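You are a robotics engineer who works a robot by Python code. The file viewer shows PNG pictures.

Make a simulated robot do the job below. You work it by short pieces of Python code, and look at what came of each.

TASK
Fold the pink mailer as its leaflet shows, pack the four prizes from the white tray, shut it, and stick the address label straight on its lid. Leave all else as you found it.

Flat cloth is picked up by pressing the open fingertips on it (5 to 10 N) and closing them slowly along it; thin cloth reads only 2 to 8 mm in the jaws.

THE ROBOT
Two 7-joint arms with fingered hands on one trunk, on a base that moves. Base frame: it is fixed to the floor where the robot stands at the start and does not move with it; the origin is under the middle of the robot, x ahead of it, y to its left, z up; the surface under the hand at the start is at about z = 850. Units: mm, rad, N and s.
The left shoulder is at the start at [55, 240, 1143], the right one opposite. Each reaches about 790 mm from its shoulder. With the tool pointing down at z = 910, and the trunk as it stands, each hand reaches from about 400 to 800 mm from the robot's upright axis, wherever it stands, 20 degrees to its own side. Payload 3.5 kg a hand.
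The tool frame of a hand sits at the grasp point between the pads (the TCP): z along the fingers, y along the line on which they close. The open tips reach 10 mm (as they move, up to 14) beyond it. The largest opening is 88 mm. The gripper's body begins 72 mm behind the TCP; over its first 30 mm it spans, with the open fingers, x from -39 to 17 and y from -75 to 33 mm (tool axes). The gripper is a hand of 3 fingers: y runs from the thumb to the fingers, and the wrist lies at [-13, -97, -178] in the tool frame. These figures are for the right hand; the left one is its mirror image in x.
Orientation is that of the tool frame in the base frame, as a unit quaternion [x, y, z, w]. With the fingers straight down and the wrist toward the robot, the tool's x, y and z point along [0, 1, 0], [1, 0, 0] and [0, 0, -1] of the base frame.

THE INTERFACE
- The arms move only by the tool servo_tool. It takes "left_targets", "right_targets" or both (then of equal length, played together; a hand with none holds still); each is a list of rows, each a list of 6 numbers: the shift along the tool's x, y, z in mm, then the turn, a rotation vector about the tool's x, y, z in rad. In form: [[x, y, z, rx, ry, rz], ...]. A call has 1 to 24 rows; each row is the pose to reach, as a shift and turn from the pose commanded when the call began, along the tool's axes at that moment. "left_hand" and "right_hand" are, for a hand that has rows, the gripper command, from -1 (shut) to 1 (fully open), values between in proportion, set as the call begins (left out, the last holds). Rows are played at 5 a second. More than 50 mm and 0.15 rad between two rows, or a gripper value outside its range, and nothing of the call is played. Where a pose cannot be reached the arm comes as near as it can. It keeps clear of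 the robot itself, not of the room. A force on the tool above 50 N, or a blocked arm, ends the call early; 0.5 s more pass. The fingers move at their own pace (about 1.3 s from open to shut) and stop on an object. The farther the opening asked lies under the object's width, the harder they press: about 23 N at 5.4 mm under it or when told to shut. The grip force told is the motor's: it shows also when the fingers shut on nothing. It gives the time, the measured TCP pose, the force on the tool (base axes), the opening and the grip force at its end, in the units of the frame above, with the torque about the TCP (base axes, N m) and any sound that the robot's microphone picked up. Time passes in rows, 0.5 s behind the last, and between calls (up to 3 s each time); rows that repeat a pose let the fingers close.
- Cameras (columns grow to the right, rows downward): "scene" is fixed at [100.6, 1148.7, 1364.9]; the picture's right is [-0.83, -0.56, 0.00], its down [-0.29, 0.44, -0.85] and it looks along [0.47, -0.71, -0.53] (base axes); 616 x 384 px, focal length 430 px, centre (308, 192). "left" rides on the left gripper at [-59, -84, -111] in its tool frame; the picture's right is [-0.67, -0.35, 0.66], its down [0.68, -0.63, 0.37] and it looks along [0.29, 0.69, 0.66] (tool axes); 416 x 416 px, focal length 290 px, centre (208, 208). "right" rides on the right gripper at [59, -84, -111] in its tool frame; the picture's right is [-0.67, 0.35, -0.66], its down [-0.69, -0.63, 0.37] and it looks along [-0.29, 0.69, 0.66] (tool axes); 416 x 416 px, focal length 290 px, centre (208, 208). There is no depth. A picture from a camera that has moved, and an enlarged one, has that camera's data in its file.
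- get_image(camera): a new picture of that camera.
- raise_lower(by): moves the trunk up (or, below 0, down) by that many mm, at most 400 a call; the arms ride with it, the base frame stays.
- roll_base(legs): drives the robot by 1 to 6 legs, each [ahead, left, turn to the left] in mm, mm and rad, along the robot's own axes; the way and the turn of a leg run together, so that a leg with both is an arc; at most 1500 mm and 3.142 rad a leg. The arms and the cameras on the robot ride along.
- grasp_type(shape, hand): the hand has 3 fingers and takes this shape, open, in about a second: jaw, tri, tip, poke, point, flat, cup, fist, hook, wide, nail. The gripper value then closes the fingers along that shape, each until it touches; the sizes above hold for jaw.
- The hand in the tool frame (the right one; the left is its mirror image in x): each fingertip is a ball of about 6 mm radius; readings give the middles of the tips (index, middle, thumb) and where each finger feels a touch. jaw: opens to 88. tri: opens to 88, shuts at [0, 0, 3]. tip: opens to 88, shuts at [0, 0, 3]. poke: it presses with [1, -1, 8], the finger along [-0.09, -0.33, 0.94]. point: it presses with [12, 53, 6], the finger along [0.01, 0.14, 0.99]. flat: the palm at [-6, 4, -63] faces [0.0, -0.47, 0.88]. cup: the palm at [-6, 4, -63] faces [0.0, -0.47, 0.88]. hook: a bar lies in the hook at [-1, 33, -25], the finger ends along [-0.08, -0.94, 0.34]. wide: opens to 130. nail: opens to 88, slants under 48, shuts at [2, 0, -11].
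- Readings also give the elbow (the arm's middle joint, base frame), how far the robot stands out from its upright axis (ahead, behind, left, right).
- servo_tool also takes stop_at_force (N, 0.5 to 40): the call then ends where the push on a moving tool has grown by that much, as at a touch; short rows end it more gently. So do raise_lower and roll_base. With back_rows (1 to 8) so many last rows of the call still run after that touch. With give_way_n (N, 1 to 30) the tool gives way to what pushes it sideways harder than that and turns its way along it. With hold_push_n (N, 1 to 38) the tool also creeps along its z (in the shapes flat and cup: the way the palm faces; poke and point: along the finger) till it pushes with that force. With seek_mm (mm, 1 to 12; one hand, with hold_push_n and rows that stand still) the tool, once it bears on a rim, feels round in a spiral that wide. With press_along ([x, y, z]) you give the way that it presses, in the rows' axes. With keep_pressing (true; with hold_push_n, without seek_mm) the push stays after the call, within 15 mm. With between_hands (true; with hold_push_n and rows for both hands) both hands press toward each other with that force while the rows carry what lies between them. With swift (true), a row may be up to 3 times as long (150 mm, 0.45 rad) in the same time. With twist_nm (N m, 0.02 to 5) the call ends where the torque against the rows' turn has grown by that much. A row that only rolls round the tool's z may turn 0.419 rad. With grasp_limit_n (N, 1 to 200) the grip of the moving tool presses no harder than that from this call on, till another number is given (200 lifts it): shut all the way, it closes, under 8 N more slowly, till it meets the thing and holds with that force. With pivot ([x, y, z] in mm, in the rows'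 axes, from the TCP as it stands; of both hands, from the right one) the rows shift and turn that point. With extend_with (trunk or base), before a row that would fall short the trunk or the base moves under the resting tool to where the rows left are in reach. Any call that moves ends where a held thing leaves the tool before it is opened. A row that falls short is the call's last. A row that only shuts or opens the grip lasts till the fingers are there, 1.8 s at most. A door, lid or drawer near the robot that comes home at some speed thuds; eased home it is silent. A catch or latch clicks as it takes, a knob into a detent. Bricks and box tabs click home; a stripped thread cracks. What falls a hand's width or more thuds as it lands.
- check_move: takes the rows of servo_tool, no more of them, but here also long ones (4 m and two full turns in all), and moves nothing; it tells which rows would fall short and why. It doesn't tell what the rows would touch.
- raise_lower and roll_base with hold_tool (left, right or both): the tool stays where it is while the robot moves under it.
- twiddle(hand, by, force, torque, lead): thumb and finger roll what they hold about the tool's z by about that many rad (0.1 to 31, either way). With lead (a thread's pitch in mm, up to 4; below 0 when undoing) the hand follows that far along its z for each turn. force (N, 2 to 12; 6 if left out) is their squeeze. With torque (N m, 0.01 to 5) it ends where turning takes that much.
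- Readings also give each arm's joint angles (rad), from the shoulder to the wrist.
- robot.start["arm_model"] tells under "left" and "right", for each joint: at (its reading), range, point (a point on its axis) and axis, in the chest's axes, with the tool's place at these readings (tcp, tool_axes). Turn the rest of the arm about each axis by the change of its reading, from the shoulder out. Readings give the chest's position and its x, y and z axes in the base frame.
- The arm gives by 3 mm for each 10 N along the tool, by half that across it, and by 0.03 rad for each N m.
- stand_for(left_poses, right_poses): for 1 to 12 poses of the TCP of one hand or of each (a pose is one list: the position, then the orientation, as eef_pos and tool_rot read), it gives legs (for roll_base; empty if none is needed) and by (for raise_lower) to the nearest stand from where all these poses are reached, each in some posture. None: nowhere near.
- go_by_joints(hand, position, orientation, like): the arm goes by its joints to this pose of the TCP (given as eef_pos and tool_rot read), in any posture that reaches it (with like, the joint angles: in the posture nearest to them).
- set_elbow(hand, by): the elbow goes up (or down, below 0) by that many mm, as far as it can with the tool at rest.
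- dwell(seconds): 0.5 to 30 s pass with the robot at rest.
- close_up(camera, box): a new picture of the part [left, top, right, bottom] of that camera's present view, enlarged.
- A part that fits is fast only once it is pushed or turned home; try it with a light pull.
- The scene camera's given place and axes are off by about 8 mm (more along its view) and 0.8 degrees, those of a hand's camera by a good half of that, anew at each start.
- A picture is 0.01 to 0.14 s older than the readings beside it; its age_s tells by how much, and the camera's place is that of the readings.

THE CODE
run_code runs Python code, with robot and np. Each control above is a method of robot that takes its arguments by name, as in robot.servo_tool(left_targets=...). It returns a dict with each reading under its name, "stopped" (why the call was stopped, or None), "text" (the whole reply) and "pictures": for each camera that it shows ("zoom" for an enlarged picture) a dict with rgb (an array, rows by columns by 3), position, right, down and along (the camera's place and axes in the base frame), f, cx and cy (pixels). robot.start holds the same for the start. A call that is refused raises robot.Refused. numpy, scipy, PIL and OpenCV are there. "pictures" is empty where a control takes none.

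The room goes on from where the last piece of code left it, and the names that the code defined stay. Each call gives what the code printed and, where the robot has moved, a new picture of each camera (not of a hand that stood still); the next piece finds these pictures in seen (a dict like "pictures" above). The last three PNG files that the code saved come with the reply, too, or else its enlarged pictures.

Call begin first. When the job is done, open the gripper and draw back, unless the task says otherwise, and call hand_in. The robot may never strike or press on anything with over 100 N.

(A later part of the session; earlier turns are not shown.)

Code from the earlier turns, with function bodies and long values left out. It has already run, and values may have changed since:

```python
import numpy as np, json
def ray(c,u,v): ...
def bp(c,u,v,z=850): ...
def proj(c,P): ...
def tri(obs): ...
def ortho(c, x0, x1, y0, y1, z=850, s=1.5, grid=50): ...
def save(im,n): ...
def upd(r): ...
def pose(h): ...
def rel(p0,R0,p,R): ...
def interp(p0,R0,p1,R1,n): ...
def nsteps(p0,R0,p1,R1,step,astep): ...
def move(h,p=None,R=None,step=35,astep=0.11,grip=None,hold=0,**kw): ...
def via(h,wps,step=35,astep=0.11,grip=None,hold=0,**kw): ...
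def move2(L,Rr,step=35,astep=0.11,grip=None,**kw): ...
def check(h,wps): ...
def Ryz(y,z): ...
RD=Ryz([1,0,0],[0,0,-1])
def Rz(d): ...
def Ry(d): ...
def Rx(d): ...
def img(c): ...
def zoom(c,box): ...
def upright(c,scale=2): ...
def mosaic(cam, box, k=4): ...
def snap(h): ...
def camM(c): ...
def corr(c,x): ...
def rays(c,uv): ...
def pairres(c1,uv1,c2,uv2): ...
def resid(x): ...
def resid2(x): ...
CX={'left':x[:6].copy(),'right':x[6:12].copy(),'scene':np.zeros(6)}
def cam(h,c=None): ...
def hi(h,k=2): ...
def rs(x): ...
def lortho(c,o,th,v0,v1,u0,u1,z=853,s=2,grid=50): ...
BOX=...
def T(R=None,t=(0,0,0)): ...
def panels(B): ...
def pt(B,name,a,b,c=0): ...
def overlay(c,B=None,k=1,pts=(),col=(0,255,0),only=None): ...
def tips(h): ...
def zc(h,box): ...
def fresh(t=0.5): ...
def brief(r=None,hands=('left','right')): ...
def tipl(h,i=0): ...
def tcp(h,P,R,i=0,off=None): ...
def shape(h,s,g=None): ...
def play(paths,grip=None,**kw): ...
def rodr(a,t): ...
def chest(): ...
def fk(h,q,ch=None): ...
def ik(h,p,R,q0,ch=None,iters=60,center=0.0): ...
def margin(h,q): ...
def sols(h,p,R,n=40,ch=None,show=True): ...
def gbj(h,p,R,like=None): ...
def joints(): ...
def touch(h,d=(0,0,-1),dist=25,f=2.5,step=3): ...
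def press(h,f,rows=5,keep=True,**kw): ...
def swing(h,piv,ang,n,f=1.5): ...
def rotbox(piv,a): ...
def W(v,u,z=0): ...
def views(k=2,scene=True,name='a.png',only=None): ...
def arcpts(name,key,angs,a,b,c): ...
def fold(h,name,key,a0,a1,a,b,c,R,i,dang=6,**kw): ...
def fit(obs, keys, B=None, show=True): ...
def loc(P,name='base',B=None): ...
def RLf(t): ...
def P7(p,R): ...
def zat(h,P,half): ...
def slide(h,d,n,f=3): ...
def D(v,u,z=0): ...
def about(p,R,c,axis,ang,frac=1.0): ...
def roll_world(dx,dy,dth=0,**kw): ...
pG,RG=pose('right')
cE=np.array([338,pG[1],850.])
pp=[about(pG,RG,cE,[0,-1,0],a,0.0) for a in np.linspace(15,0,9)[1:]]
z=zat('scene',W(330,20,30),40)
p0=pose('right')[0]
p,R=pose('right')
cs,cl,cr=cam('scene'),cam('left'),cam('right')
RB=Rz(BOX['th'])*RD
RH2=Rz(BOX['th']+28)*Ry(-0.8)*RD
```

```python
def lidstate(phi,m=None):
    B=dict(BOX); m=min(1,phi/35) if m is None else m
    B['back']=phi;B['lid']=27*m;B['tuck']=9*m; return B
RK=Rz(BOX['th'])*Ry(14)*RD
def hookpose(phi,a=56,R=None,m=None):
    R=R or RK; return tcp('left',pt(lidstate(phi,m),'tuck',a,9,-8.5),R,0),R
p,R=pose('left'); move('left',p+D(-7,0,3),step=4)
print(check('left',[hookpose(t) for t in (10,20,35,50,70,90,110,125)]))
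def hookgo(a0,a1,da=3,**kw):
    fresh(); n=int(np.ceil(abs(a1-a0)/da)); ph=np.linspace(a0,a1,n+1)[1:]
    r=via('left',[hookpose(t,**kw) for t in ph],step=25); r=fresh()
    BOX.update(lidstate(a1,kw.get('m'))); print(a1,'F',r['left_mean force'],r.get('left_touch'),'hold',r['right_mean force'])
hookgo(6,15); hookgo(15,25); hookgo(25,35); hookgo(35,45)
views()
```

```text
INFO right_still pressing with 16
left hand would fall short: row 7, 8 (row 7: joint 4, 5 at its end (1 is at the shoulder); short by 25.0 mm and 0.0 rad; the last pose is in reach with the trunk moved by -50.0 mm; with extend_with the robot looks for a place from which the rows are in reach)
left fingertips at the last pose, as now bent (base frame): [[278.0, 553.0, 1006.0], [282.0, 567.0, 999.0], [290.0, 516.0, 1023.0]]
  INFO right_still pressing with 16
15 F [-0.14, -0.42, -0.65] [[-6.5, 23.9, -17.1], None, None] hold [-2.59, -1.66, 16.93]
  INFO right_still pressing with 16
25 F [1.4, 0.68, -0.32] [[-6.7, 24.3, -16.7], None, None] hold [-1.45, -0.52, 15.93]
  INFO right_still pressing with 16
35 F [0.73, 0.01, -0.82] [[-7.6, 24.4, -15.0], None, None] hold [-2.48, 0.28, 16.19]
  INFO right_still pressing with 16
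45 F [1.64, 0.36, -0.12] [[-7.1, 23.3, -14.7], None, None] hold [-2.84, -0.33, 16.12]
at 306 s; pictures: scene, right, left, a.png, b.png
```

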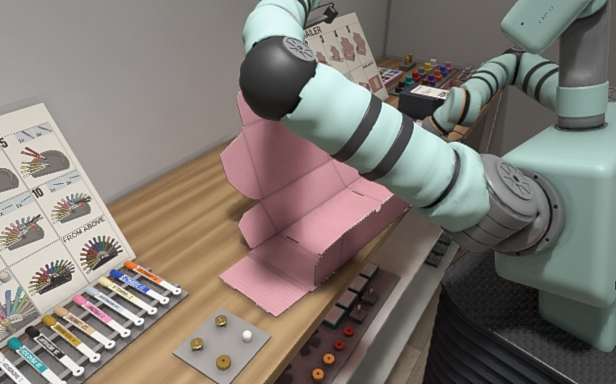

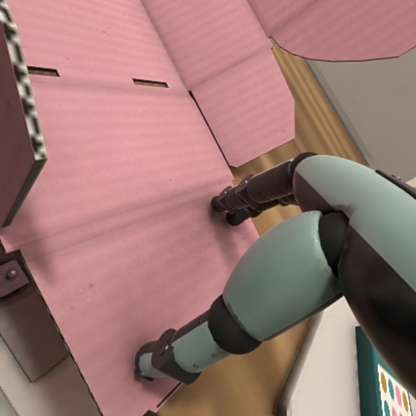

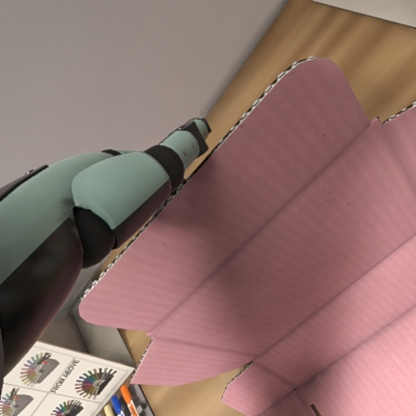

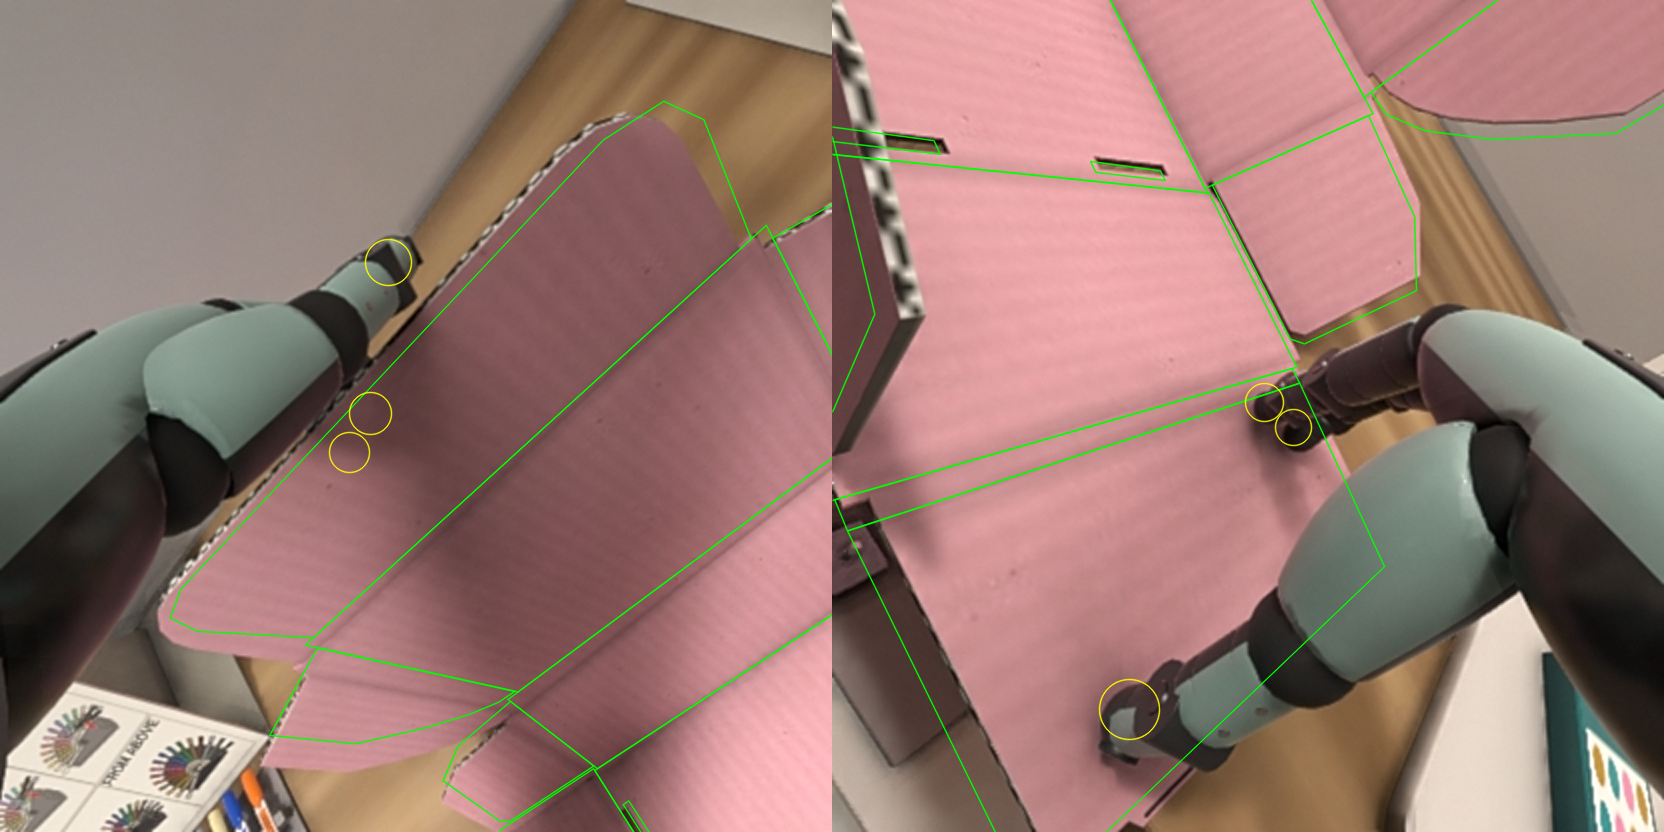

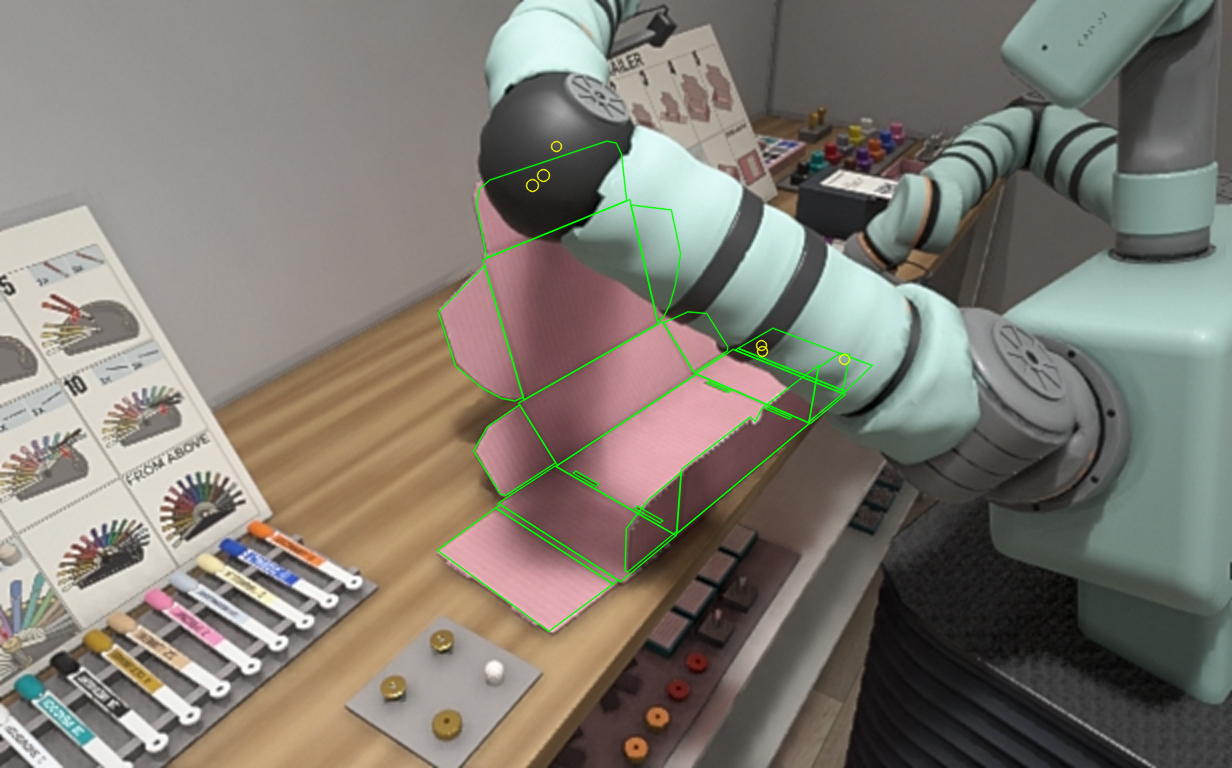

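```python
roll_world(-130,0,hold_tool='both'); brief(); joints()
print(check('left',[hookpose(t) for t in (50,70,90,100,110,118,125)]))
```

```text
roll None [-143.1, 442.8, -0.259]
t=312.3 stopped=None
 left: p=[577.9, 513.0, 1085.0] y=[0.96, -0.13, -0.24] z=[-0.24, 0.04, -0.97] F=[0.75, -0.11, -0.37] gap=40.0 gf=0.0 touch=[[-5.7, 21.9, -14.1], None, None]
 right: p=[389.7, 300.1, 859.9] y=[0.94, 0.34, 0.02] z=[0.02, 0.01, -1.0] F=[-1.64, -0.03, 15.95] gap=76.9 gf=0.1 touch=[None, [-8.9, 52.6, 9.8], [3.4, -52.6, 7.4]]
 right_still pressing with: 16
left [2.22, 0.969, -1.539, 0.908, 2.293, -1.826, 1.103] elbow [297.2, 683.9, 1191.9]
right [1.689, 0.866, -1.283, 1.904, 1.391, -1.265, 1.295] elbow [153.3, 7.0, 1054.9]
left hand would fall short: row 7 (row 7: joint 4 at its end (1 is at the shoulder); short by 17.0 mm and 0.0 rad; another posture of the arm reaches the last pose; with extend_with the robot looks for a place from which the rows are in reach)
left fingertips at the last pose, as now bent (base frame): [[278.0, 554.0, 1003.0], [282.0, 568.0, 996.0], [290.0, 516.0, 1020.0]]
at 313 s; pictures: scene
```

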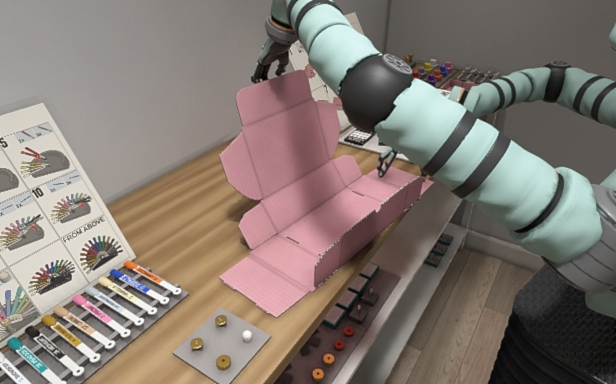

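```python
hookgo(45,65); hookgo(65,85)
roll_world(-45,0,hold_tool='both'); joints()
print(check('left',[hookpose(t) for t in (90,100,110,118,125,128)]))
hookgo(85,100)
views()
```

```text
INFO right_still pressing with 16
65 F [0.83, 0.05, -0.53] [[-7.3, 23.4, -11.5], None, None] hold [-0.24, 0.45, 16.12]
  INFO right_still pressing with 16
85 F [0.77, -0.45, 0.73] [[-10.1, 25.0, -7.8], None, None] hold [-1.12, -0.54, 16.7]
  roll None [-188.1, 446.7, -0.255]
left [2.381, 1.374, -1.559, 1.672, 2.412, -1.908, 1.518] elbow [195.8, 798.1, 1214.0]
right [1.698, 0.782, -1.271, 1.691, 1.431, -1.211, 1.134] elbow [119.5, 23.5, 1046.3]
every row is in reach
left fingertips at the last pose, as now bent (base frame): [[271.0, 554.0, 992.0], [275.0, 568.0, 988.0], [283.0, 516.0, 1011.0]]
  INFO right_still pressing with 16
100 F [-0.24, 0.18, 0.22] [None, [6.1, 27.6, -1.6], None] hold [0.82, -0.69, 15.63]
at 328 s; pictures: scene, left, a.png, b.png
```

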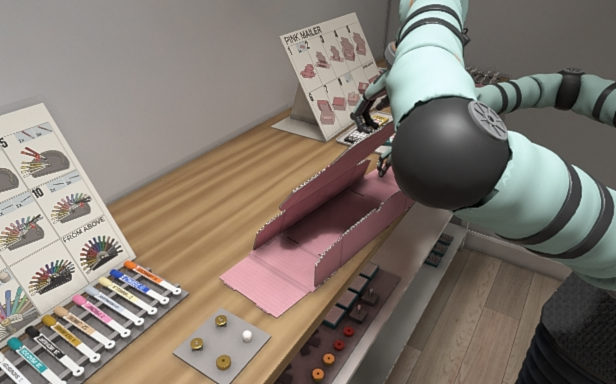

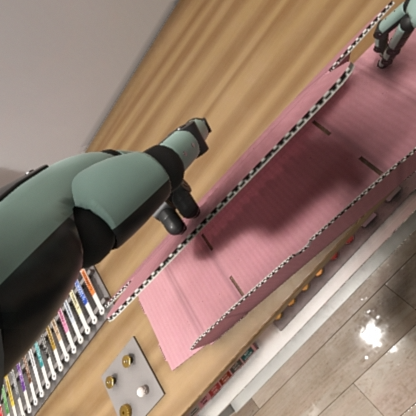

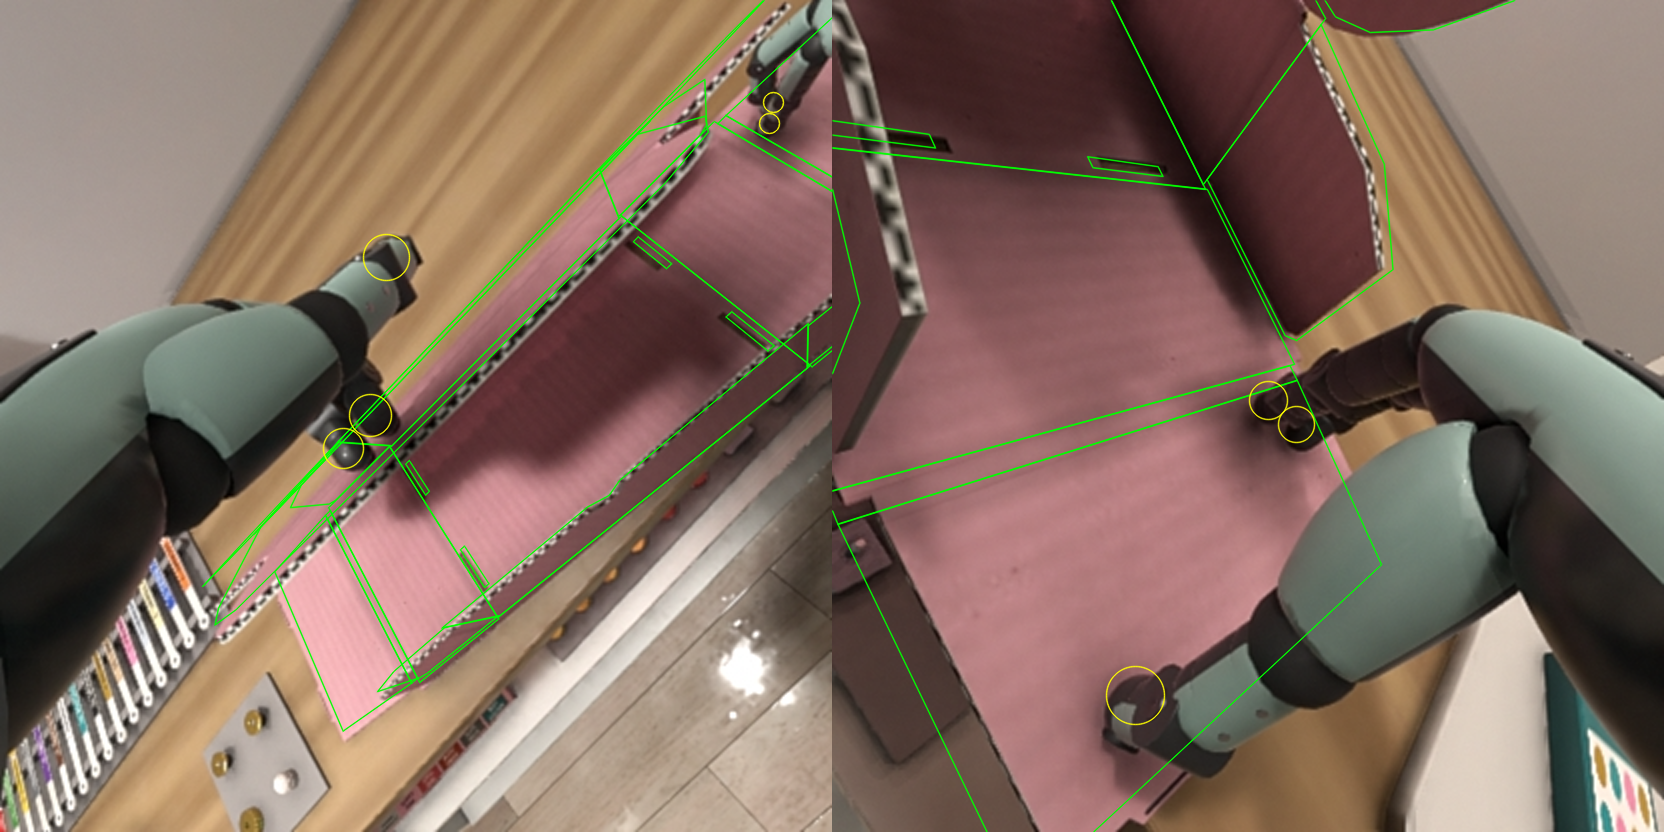

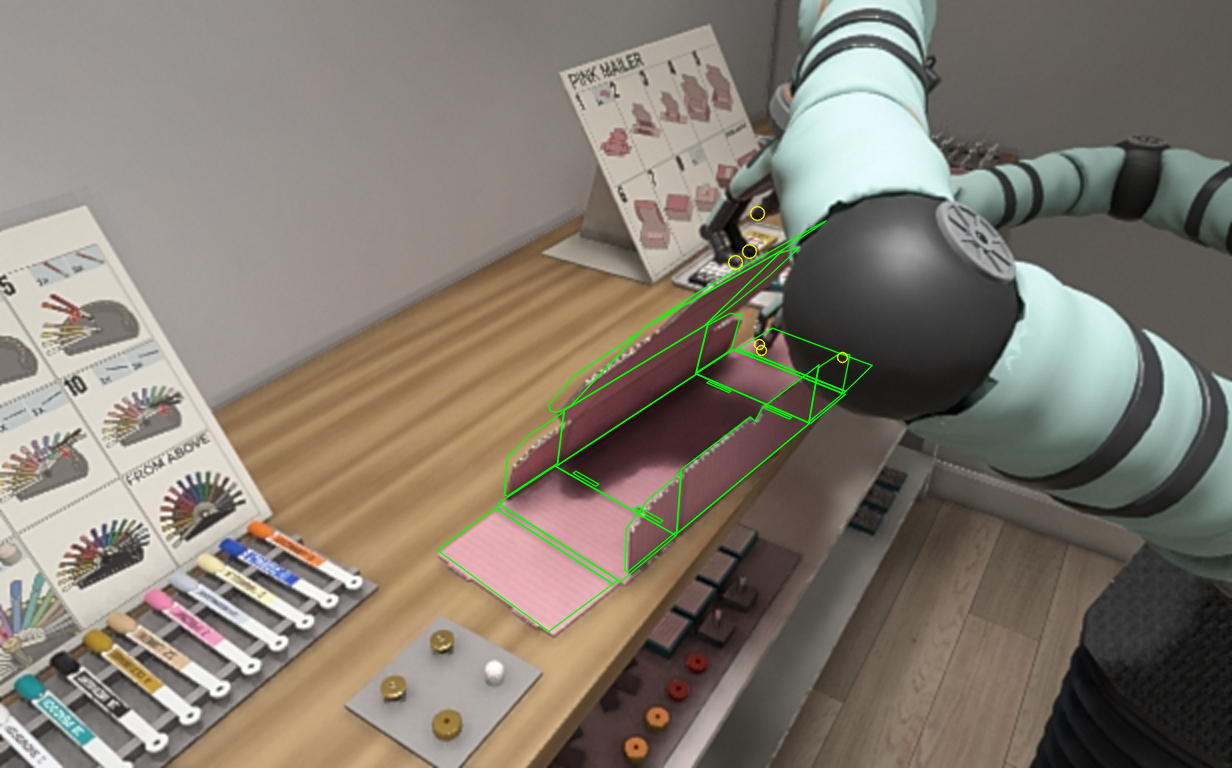

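```python
hookgo(100,112); hookgo(112,121)
z1=zc('scene',[215,170,375,270]); save(overlay(z1,k=2),'c.png')
fresh(); via('left',[hookpose(121-35*(1-m),m=m) for m in np.linspace(1,0,12)[1:]]+[hookpose(78,m=0)],step=25); fresh(1.5); brief()
BOX.update(back=90,lid=0,tuck=0)
views()
```

```text
INFO right_still pressing with 16
112 F [0.69, -0.2, 0.44] [None, [5.3, 27.9, -2.2], None] hold [0.86, -0.71, 16.01]
  INFO right_still pressing with 16
121 F [0.22, -0.19, 0.79] [None, [5.3, 28.1, -3.0], None] hold [0.1, -0.49, 15.59]
  INFO right_still pressing with 16
t=342.6 stopped=None
 left: p=[529.5, 522.2, 1109.4] y=[0.96, -0.14, -0.24] z=[-0.24, 0.04, -0.97] F=[0.0, -0.12, -0.1] gap=40.0 gf=0.0 touch=None
 right: p=[391.5, 298.8, 860.6] y=[0.94, 0.34, 0.03] z=[0.03, 0.01, -1.0] F=[0.82, -1.68, 17.37] gap=76.8 gf=0.0 touch=[None, [-7.9, 51.6, 9.9], [4.4, -52.2, 7.3]]
 right_still pressing with: 16
at 344 s; pictures: scene, left, c.png, a.png, b.png
```

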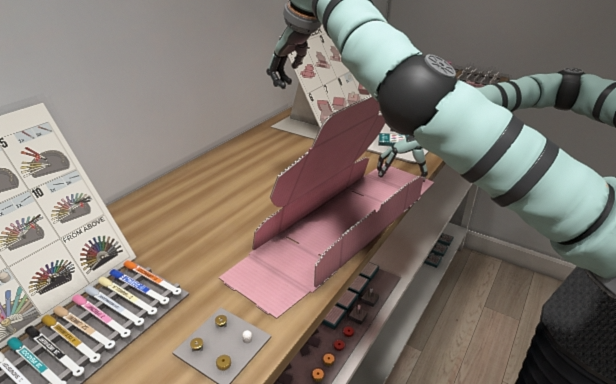

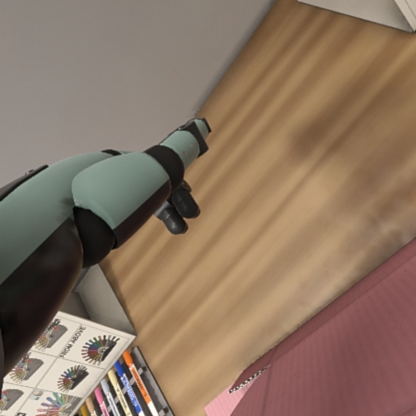

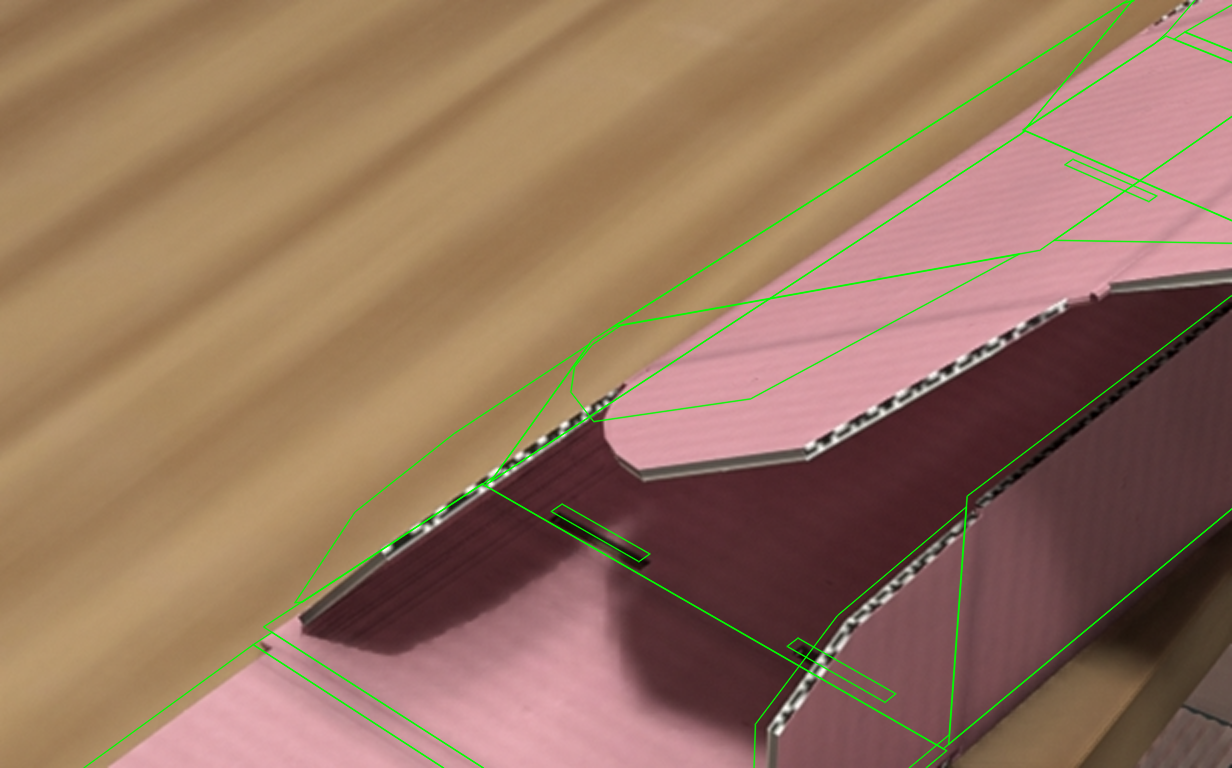

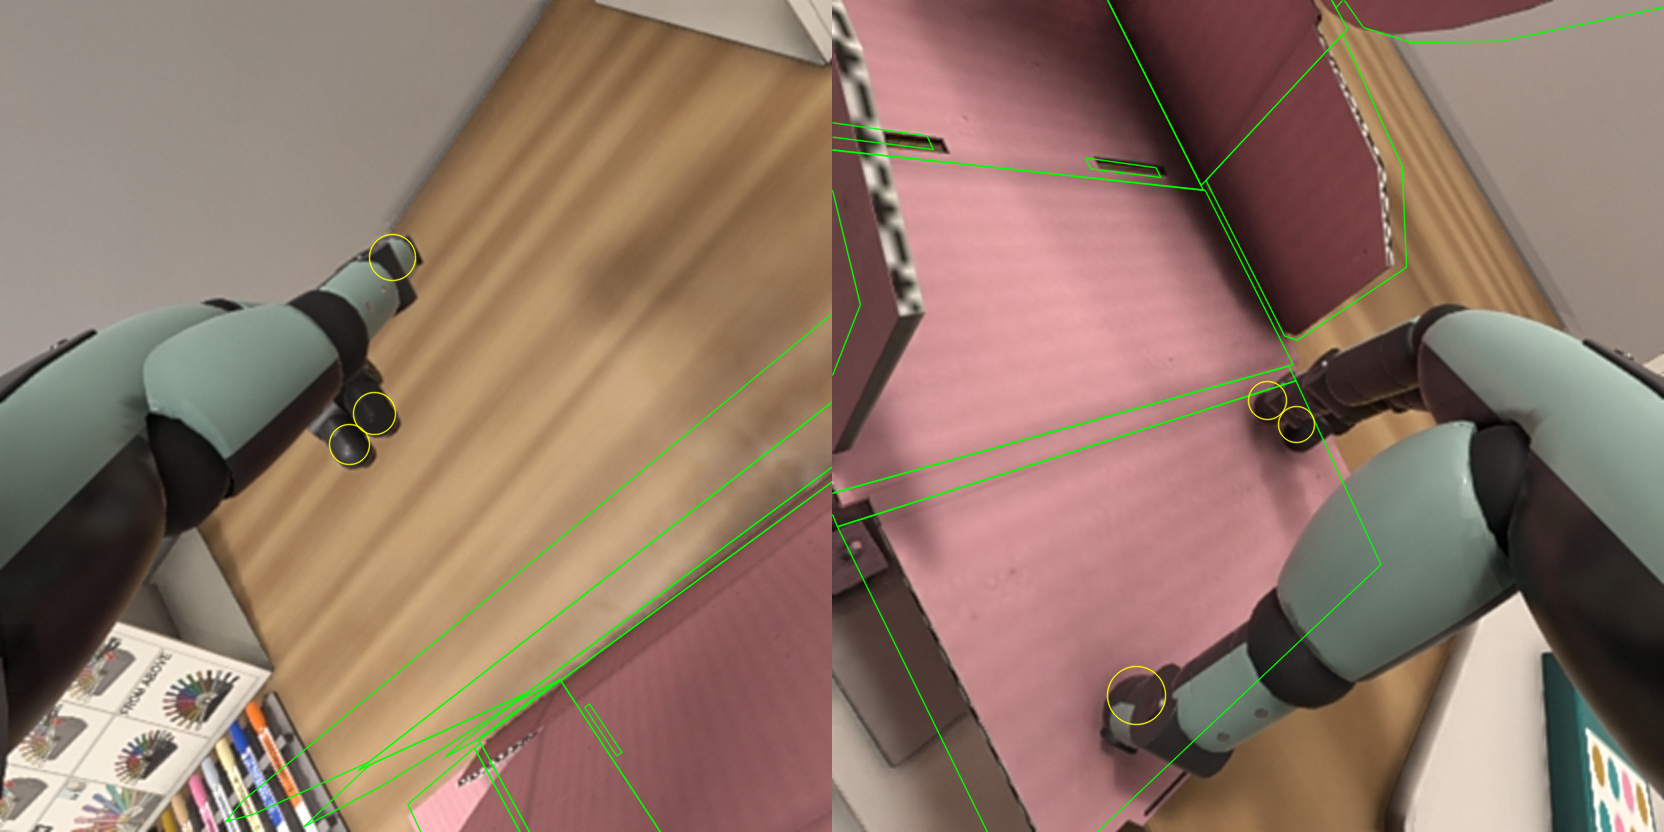

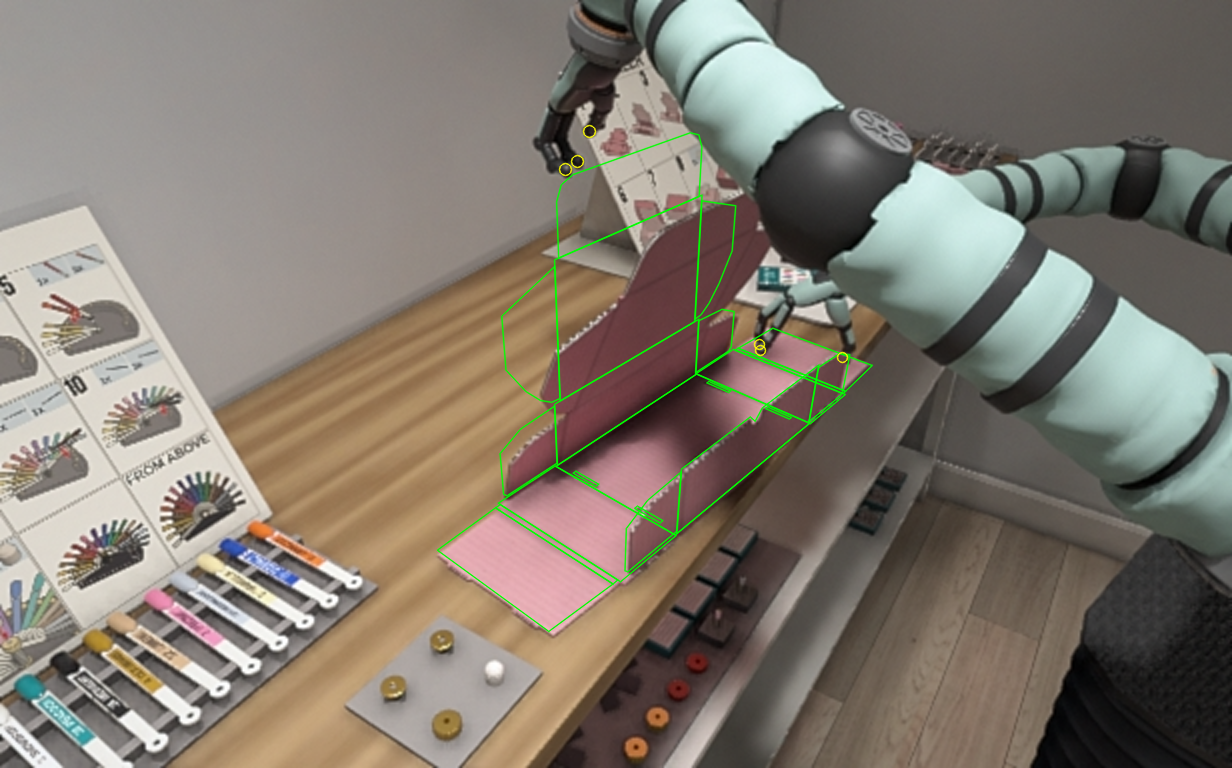

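```python
def hs(box=(205,70,385,326),k=5):
    return corr(mosaic('scene',list(box),k),CX['scene'])
S1=hs((205,80,390,325),4); save(S1['rgb'],'a.png')
```

```text
at 348 s; pictures: a.png
```

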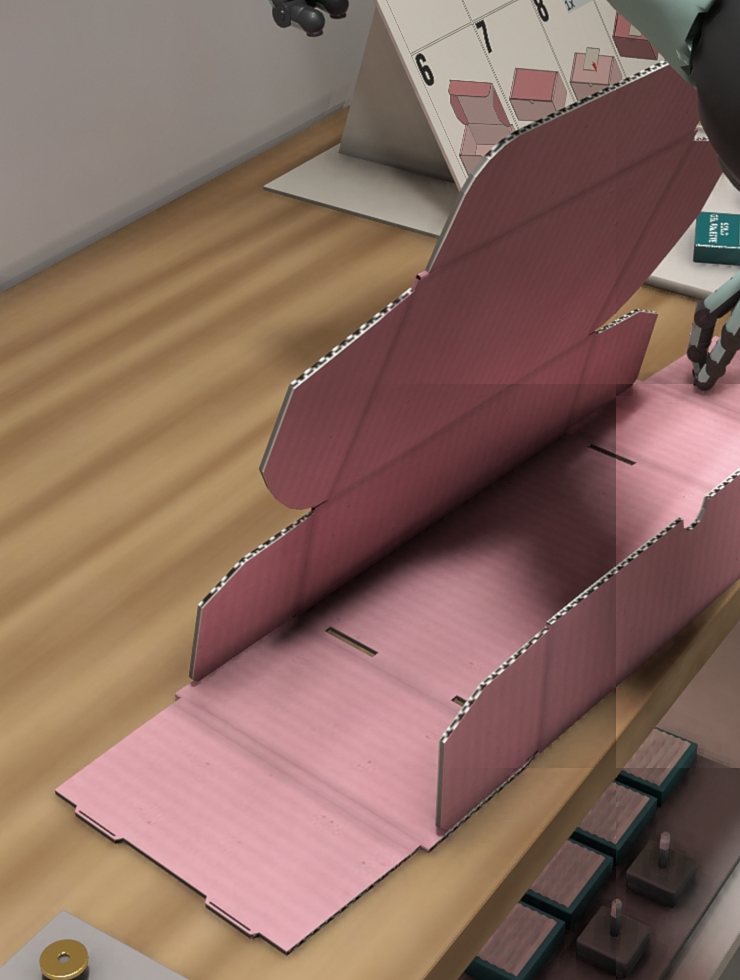

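```python
fit([(S1,1,'iL',(70.5,-68),(55,792)),(S1,1,'iL',(70.5,68),(289,950)),(S1,1,'base',(39,109),(351,641)),(S1,1,'base',(39,-109),(612,454)),
(S1,1,'front',(73,-112.5),(549,622)),(S1,1,'front',(73,-10),(680,520)),(S1,1,'eFL',(70,54),(442,740)),(S1,1,'eBL',(70,-54),(200,605)),(S1,1,'back',(72,112.5),(315,508)),(S1,1,'lid',(144,105),(420,274)),(S1,1,'wingL',(63,-115),(291,384)),(S1,1,'wingL',(63,-63),(261,468)),(S1,1,'tuck',(68,80),(503,142))],['x','y','th','front','back','lid','tuck'])
save(overlay(S1),'a.png')
```

```text
{'x': np.float64(420.7), 'y': np.float64(524.5), 'th': np.float64(-7.1), 'front': np.float64(88.2), 'back': np.float64(102.7), 'lid': np.float64(9.4), 'tuck': np.float64(1.0)} res [ 1.2 -1.2 -0.5 -0.1  0.5  0.1  0.  -0.  -0.  -0.4  1.1 -2.5 -0.4  0.6 -0.1  0.7 -0.7  0.3 -2.3  1.5 -0.5  0.8 -0.5  1.3  2.3 -4.5]
at 348 s; pictures: a.png
```

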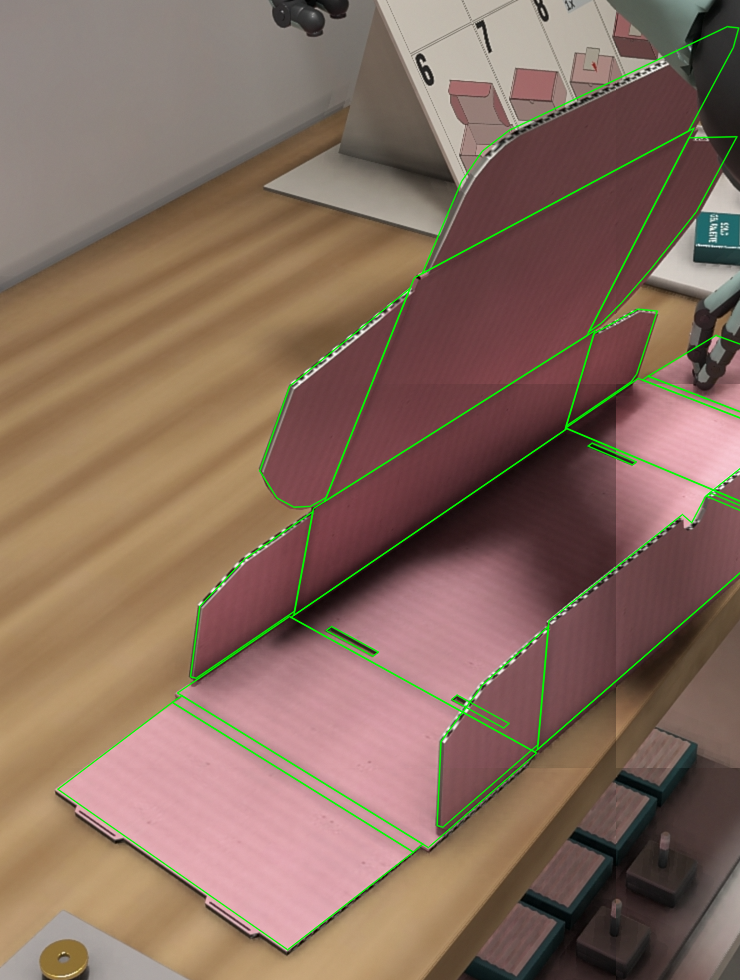

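```python
p,R=pose('left')
via('left',[(p+[0,0,50],R),(p+[-60,260,60],Rz(-20)*RD)]); shape('left','poke')
def pushback(phi,m,u=30,a=110,c=7.5):
    B=dict(BOX); B['back']=phi; B['lid']=8-22*m
    R=Rz(BOX['th']-15)*Ry(-np.interp(phi+B['lid'],[40,112],[42,70]))*RD
    return tcp('left',pt(B,'lid',a,u,c),R),R
seq=[pushback(103,0,c=40),pushback(103,0)]+[pushback(103-38*m,m) for m in np.linspace(0,1,9)[1:]]+[pushback(t,1) for t in (62,59)]
R0=seq[0][1]
pre=[(np.array([380,790,1080]),Rz(-20)*Ry(-40)*RD),(seq[0][0]+[-15,120,0],R0)]
print(check('left',pre+seq[:2]+seq[5::3]+seq[-1:]))
```

```text
INFO right_still pressing with 16
every row is in reach
left fingertips at the last pose, as now bent (base frame): [[604.0, 530.0, 995.0], [577.0, 552.0, 1023.0], [576.0, 538.0, 1018.0]]
at 355 s; pictures: scene, left
```

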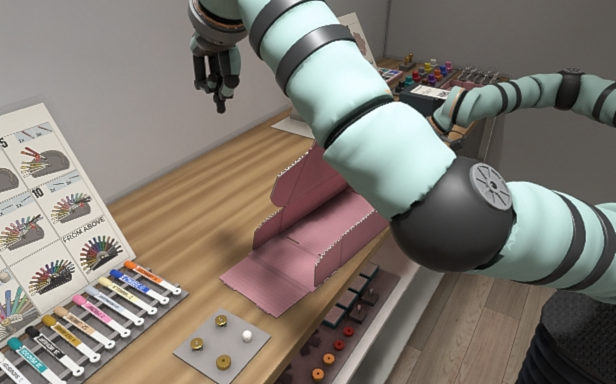

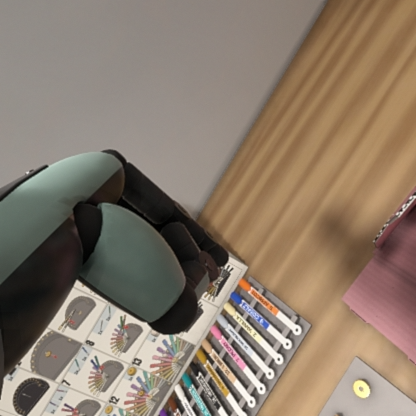

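```python
via('left',pre+seq[:1]); fresh(); joints()
via('left',seq[1:-1],step=20); fresh(); brief()
S1=hs((175,80,390,325),3); save(S1['rgb'],'b.png')
via('left',seq[1:-2][::-1]+[pushback(103,0,c=30)],step=25); fresh(1.5)
S2=hs((205,80,390,325),4); BOX.update(back=92,lid=5); save(overlay(S2),'a.png')
```

```text
INFO right_still pressing with 16
left [2.133, 1.669, -2.3, 2.471, -0.291, -1.566, 2.77] elbow [158.6, 875.7, 1143.1]
right [1.684, 0.782, -1.265, 1.698, 1.398, -1.199, 1.141] elbow [115.4, 24.1, 1042.5]
  INFO right_still pressing with 16
t=368.3 stopped=None
 left: p=[594.3, 536.6, 1002.9] y=[0.65, -0.26, 0.71] z=[0.66, -0.26, -0.7] F=[-0.3, 0.12, 0.19] gap=0.1 gf=0.1 touch=[[3.5, 2.7, 9.0], None, None]
 right: p=[390.0, 299.2, 860.9] y=[0.94, 0.35, 0.03] z=[0.03, 0.01, -1.0] F=[-0.43, 0.11, 17.11] gap=78.9 gf=0.0 touch=[None, [-8.6, 52.2, 9.5], [2.2, -54.8, 5.3]]
 right_still pressing with: 16
  INFO right_still pressing with 16
at 376 s; pictures: scene, left, b.png, a.png
```

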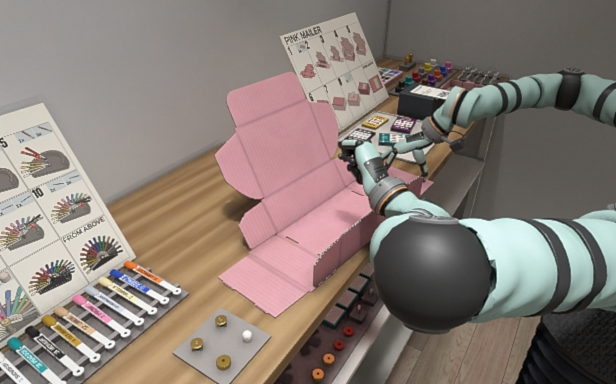

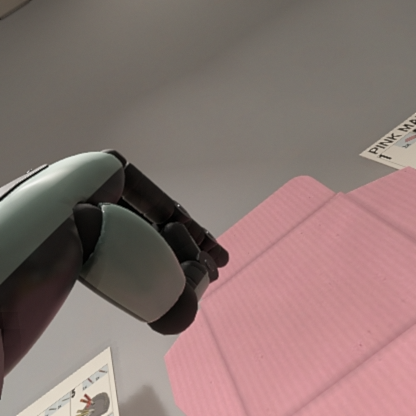

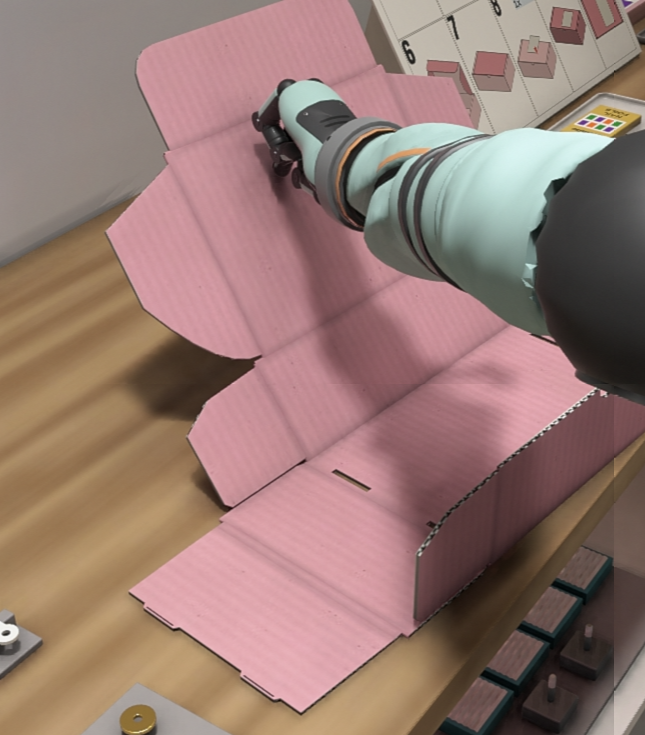

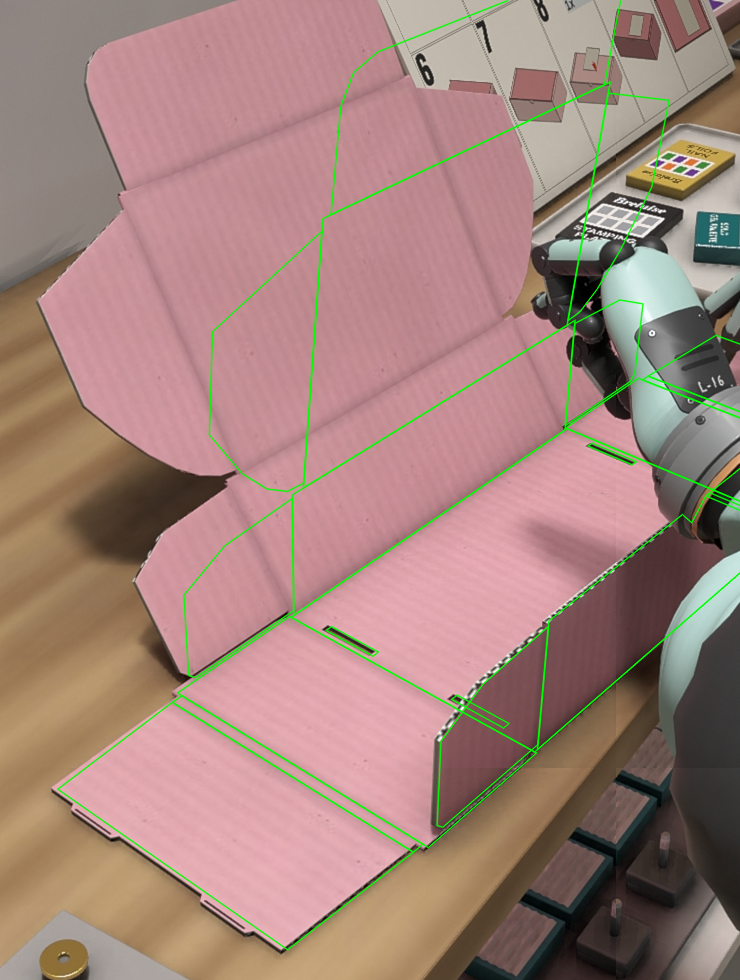

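```python
fit([(S2,1,'iL',(70.5,-68),(51,790)),(S2,1,'iL',(70.5,68),(286,950)),(S2,1,'base',(39,109),(349,639)),(S2,1,'base',(39,-109),(611,453)),
(S2,1,'front',(73,-112.5),(546,622)),(S2,1,'eFL',(70,54),(439,739)),(S2,1,'eBL',(70,-54),(133,579)),(S2,1,'back',(72,112.5),(226,483)),(S2,1,'lid',(144,105),(118,194)),(S2,1,'lid',(144,-105),(409,73)),(S2,1,'wingL',(63,-115),(37,299)),(S2,1,'wingL',(63,-63),(83,406)),(S2,1,'tuck',(50,100),(85,88))],['x','y','th','front','back','lid','tuck'])
p,R=pose('left'); via('left',[(p+[0,80,110],Rz(-15)*Ry(-30)*RD),([450,620,1190],RB)]); shape('left','hook')
roll_world(140,0,hold_tool='both'); joints()
RK=Rz(BOX['th'])*Ry(10)*RD
def hk(phi,lid,tuck,a=54,c=-8.5):
    B=dict(BOX);B.update(back=phi,lid=lid,tuck=tuck); return tcp('left',pt(B,'tuck',a,15,c),RK,0),RK
b0,l0,t0=BOX['back'],BOX['lid'],BOX['tuck']
ent=[(hk(b0,l0,t0,a=100,c=0)[0]+[-20,0,30],RK),hk(b0,l0,t0,a=92,c=-22),hk(b0,l0,t0,a=56,c=-16)]
print(check('left',ent+[hk(80,5,2),hk(95,10,3)]))
```

```text
{'x': np.float64(423.6), 'y': np.float64(524.5), 'th': np.float64(-7.0), 'front': np.float64(86.7), 'back': np.float64(57.4), 'lid': np.float64(4.2), 'tuck': np.float64(2.1)} res [ 0.9 -1.4 -1.6 -1.3 -0.9  0.1 -2.  -0.4  0.3 -0.6 -0.4  0.6  0.3  1.1  0.1 -0.7  0.4  1.2  0.1  1.4  0.6  1.2  1.   0.8  0.4  1.3]
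  INFO right_still pressing with 16
  roll None [-45.8, 449.6, -0.255]
left [2.8, 1.691, -1.639, 1.95, 2.513, -2.096, 1.63] elbow [249.1, 869.2, 1213.6]
right [1.662, 0.991, -1.292, 2.285, 1.339, -1.414, 1.595] elbow [217.2, -22.7, 1059.8]
every row is in reach
left fingertips at the last pose, as now bent (base frame): [[447.0, 536.0, 1117.0], [451.0, 551.0, 1112.0], [459.0, 498.0, 1136.0]]
at 388 s; pictures: scene, left
```

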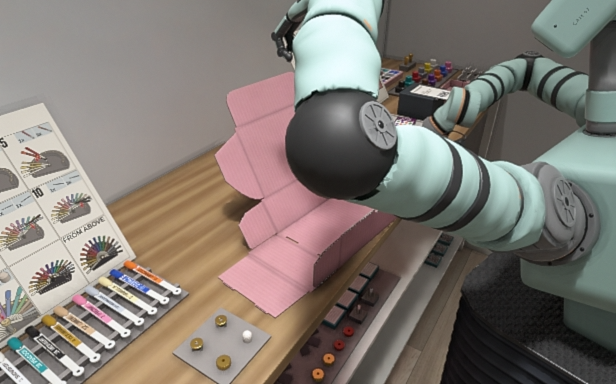

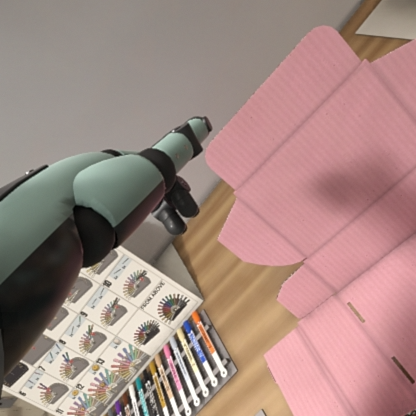

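```python
via('left',ent,step=25)
via('left',[hk(t,l0+(t-b0)*0.15,t0) for t in np.linspace(b0,88,9)],step=25); fresh(); brief(hands=['left'])
S1=hs((205,50,390,325),4)
p,R=pose('left'); move('left',p+D(45,0,0),step=6); fresh(2); brief(hands=['left'])
S2=hs((205,50,390,325),4); BOX.update(back=88,lid=4)
save(np.hstack([overlay(S1),overlay(S2)]),'a.png')
```

```text
INFO right_still pressing with 16
  INFO right_still pressing with 16
t=396.1 stopped=None
 left: p=[457.5, 543.0, 1113.8] y=[0.98, -0.12, -0.17] z=[-0.17, 0.02, -0.99] F=[0.3, 0.0, 0.09] gap=40.2 gf=0.1 touch=None
 right_still pressing with: 16
  INFO right_still pressing with 16
t=403.0 stopped=None
 left: p=[500.9, 535.8, 1111.9] y=[0.98, -0.12, -0.17] z=[-0.17, 0.02, -0.99] F=[0.09, 0.18, 0.13] gap=40.2 gf=0.1 touch=None
 right_still pressing with: 16
at 405 s; pictures: scene, left, a.png
```

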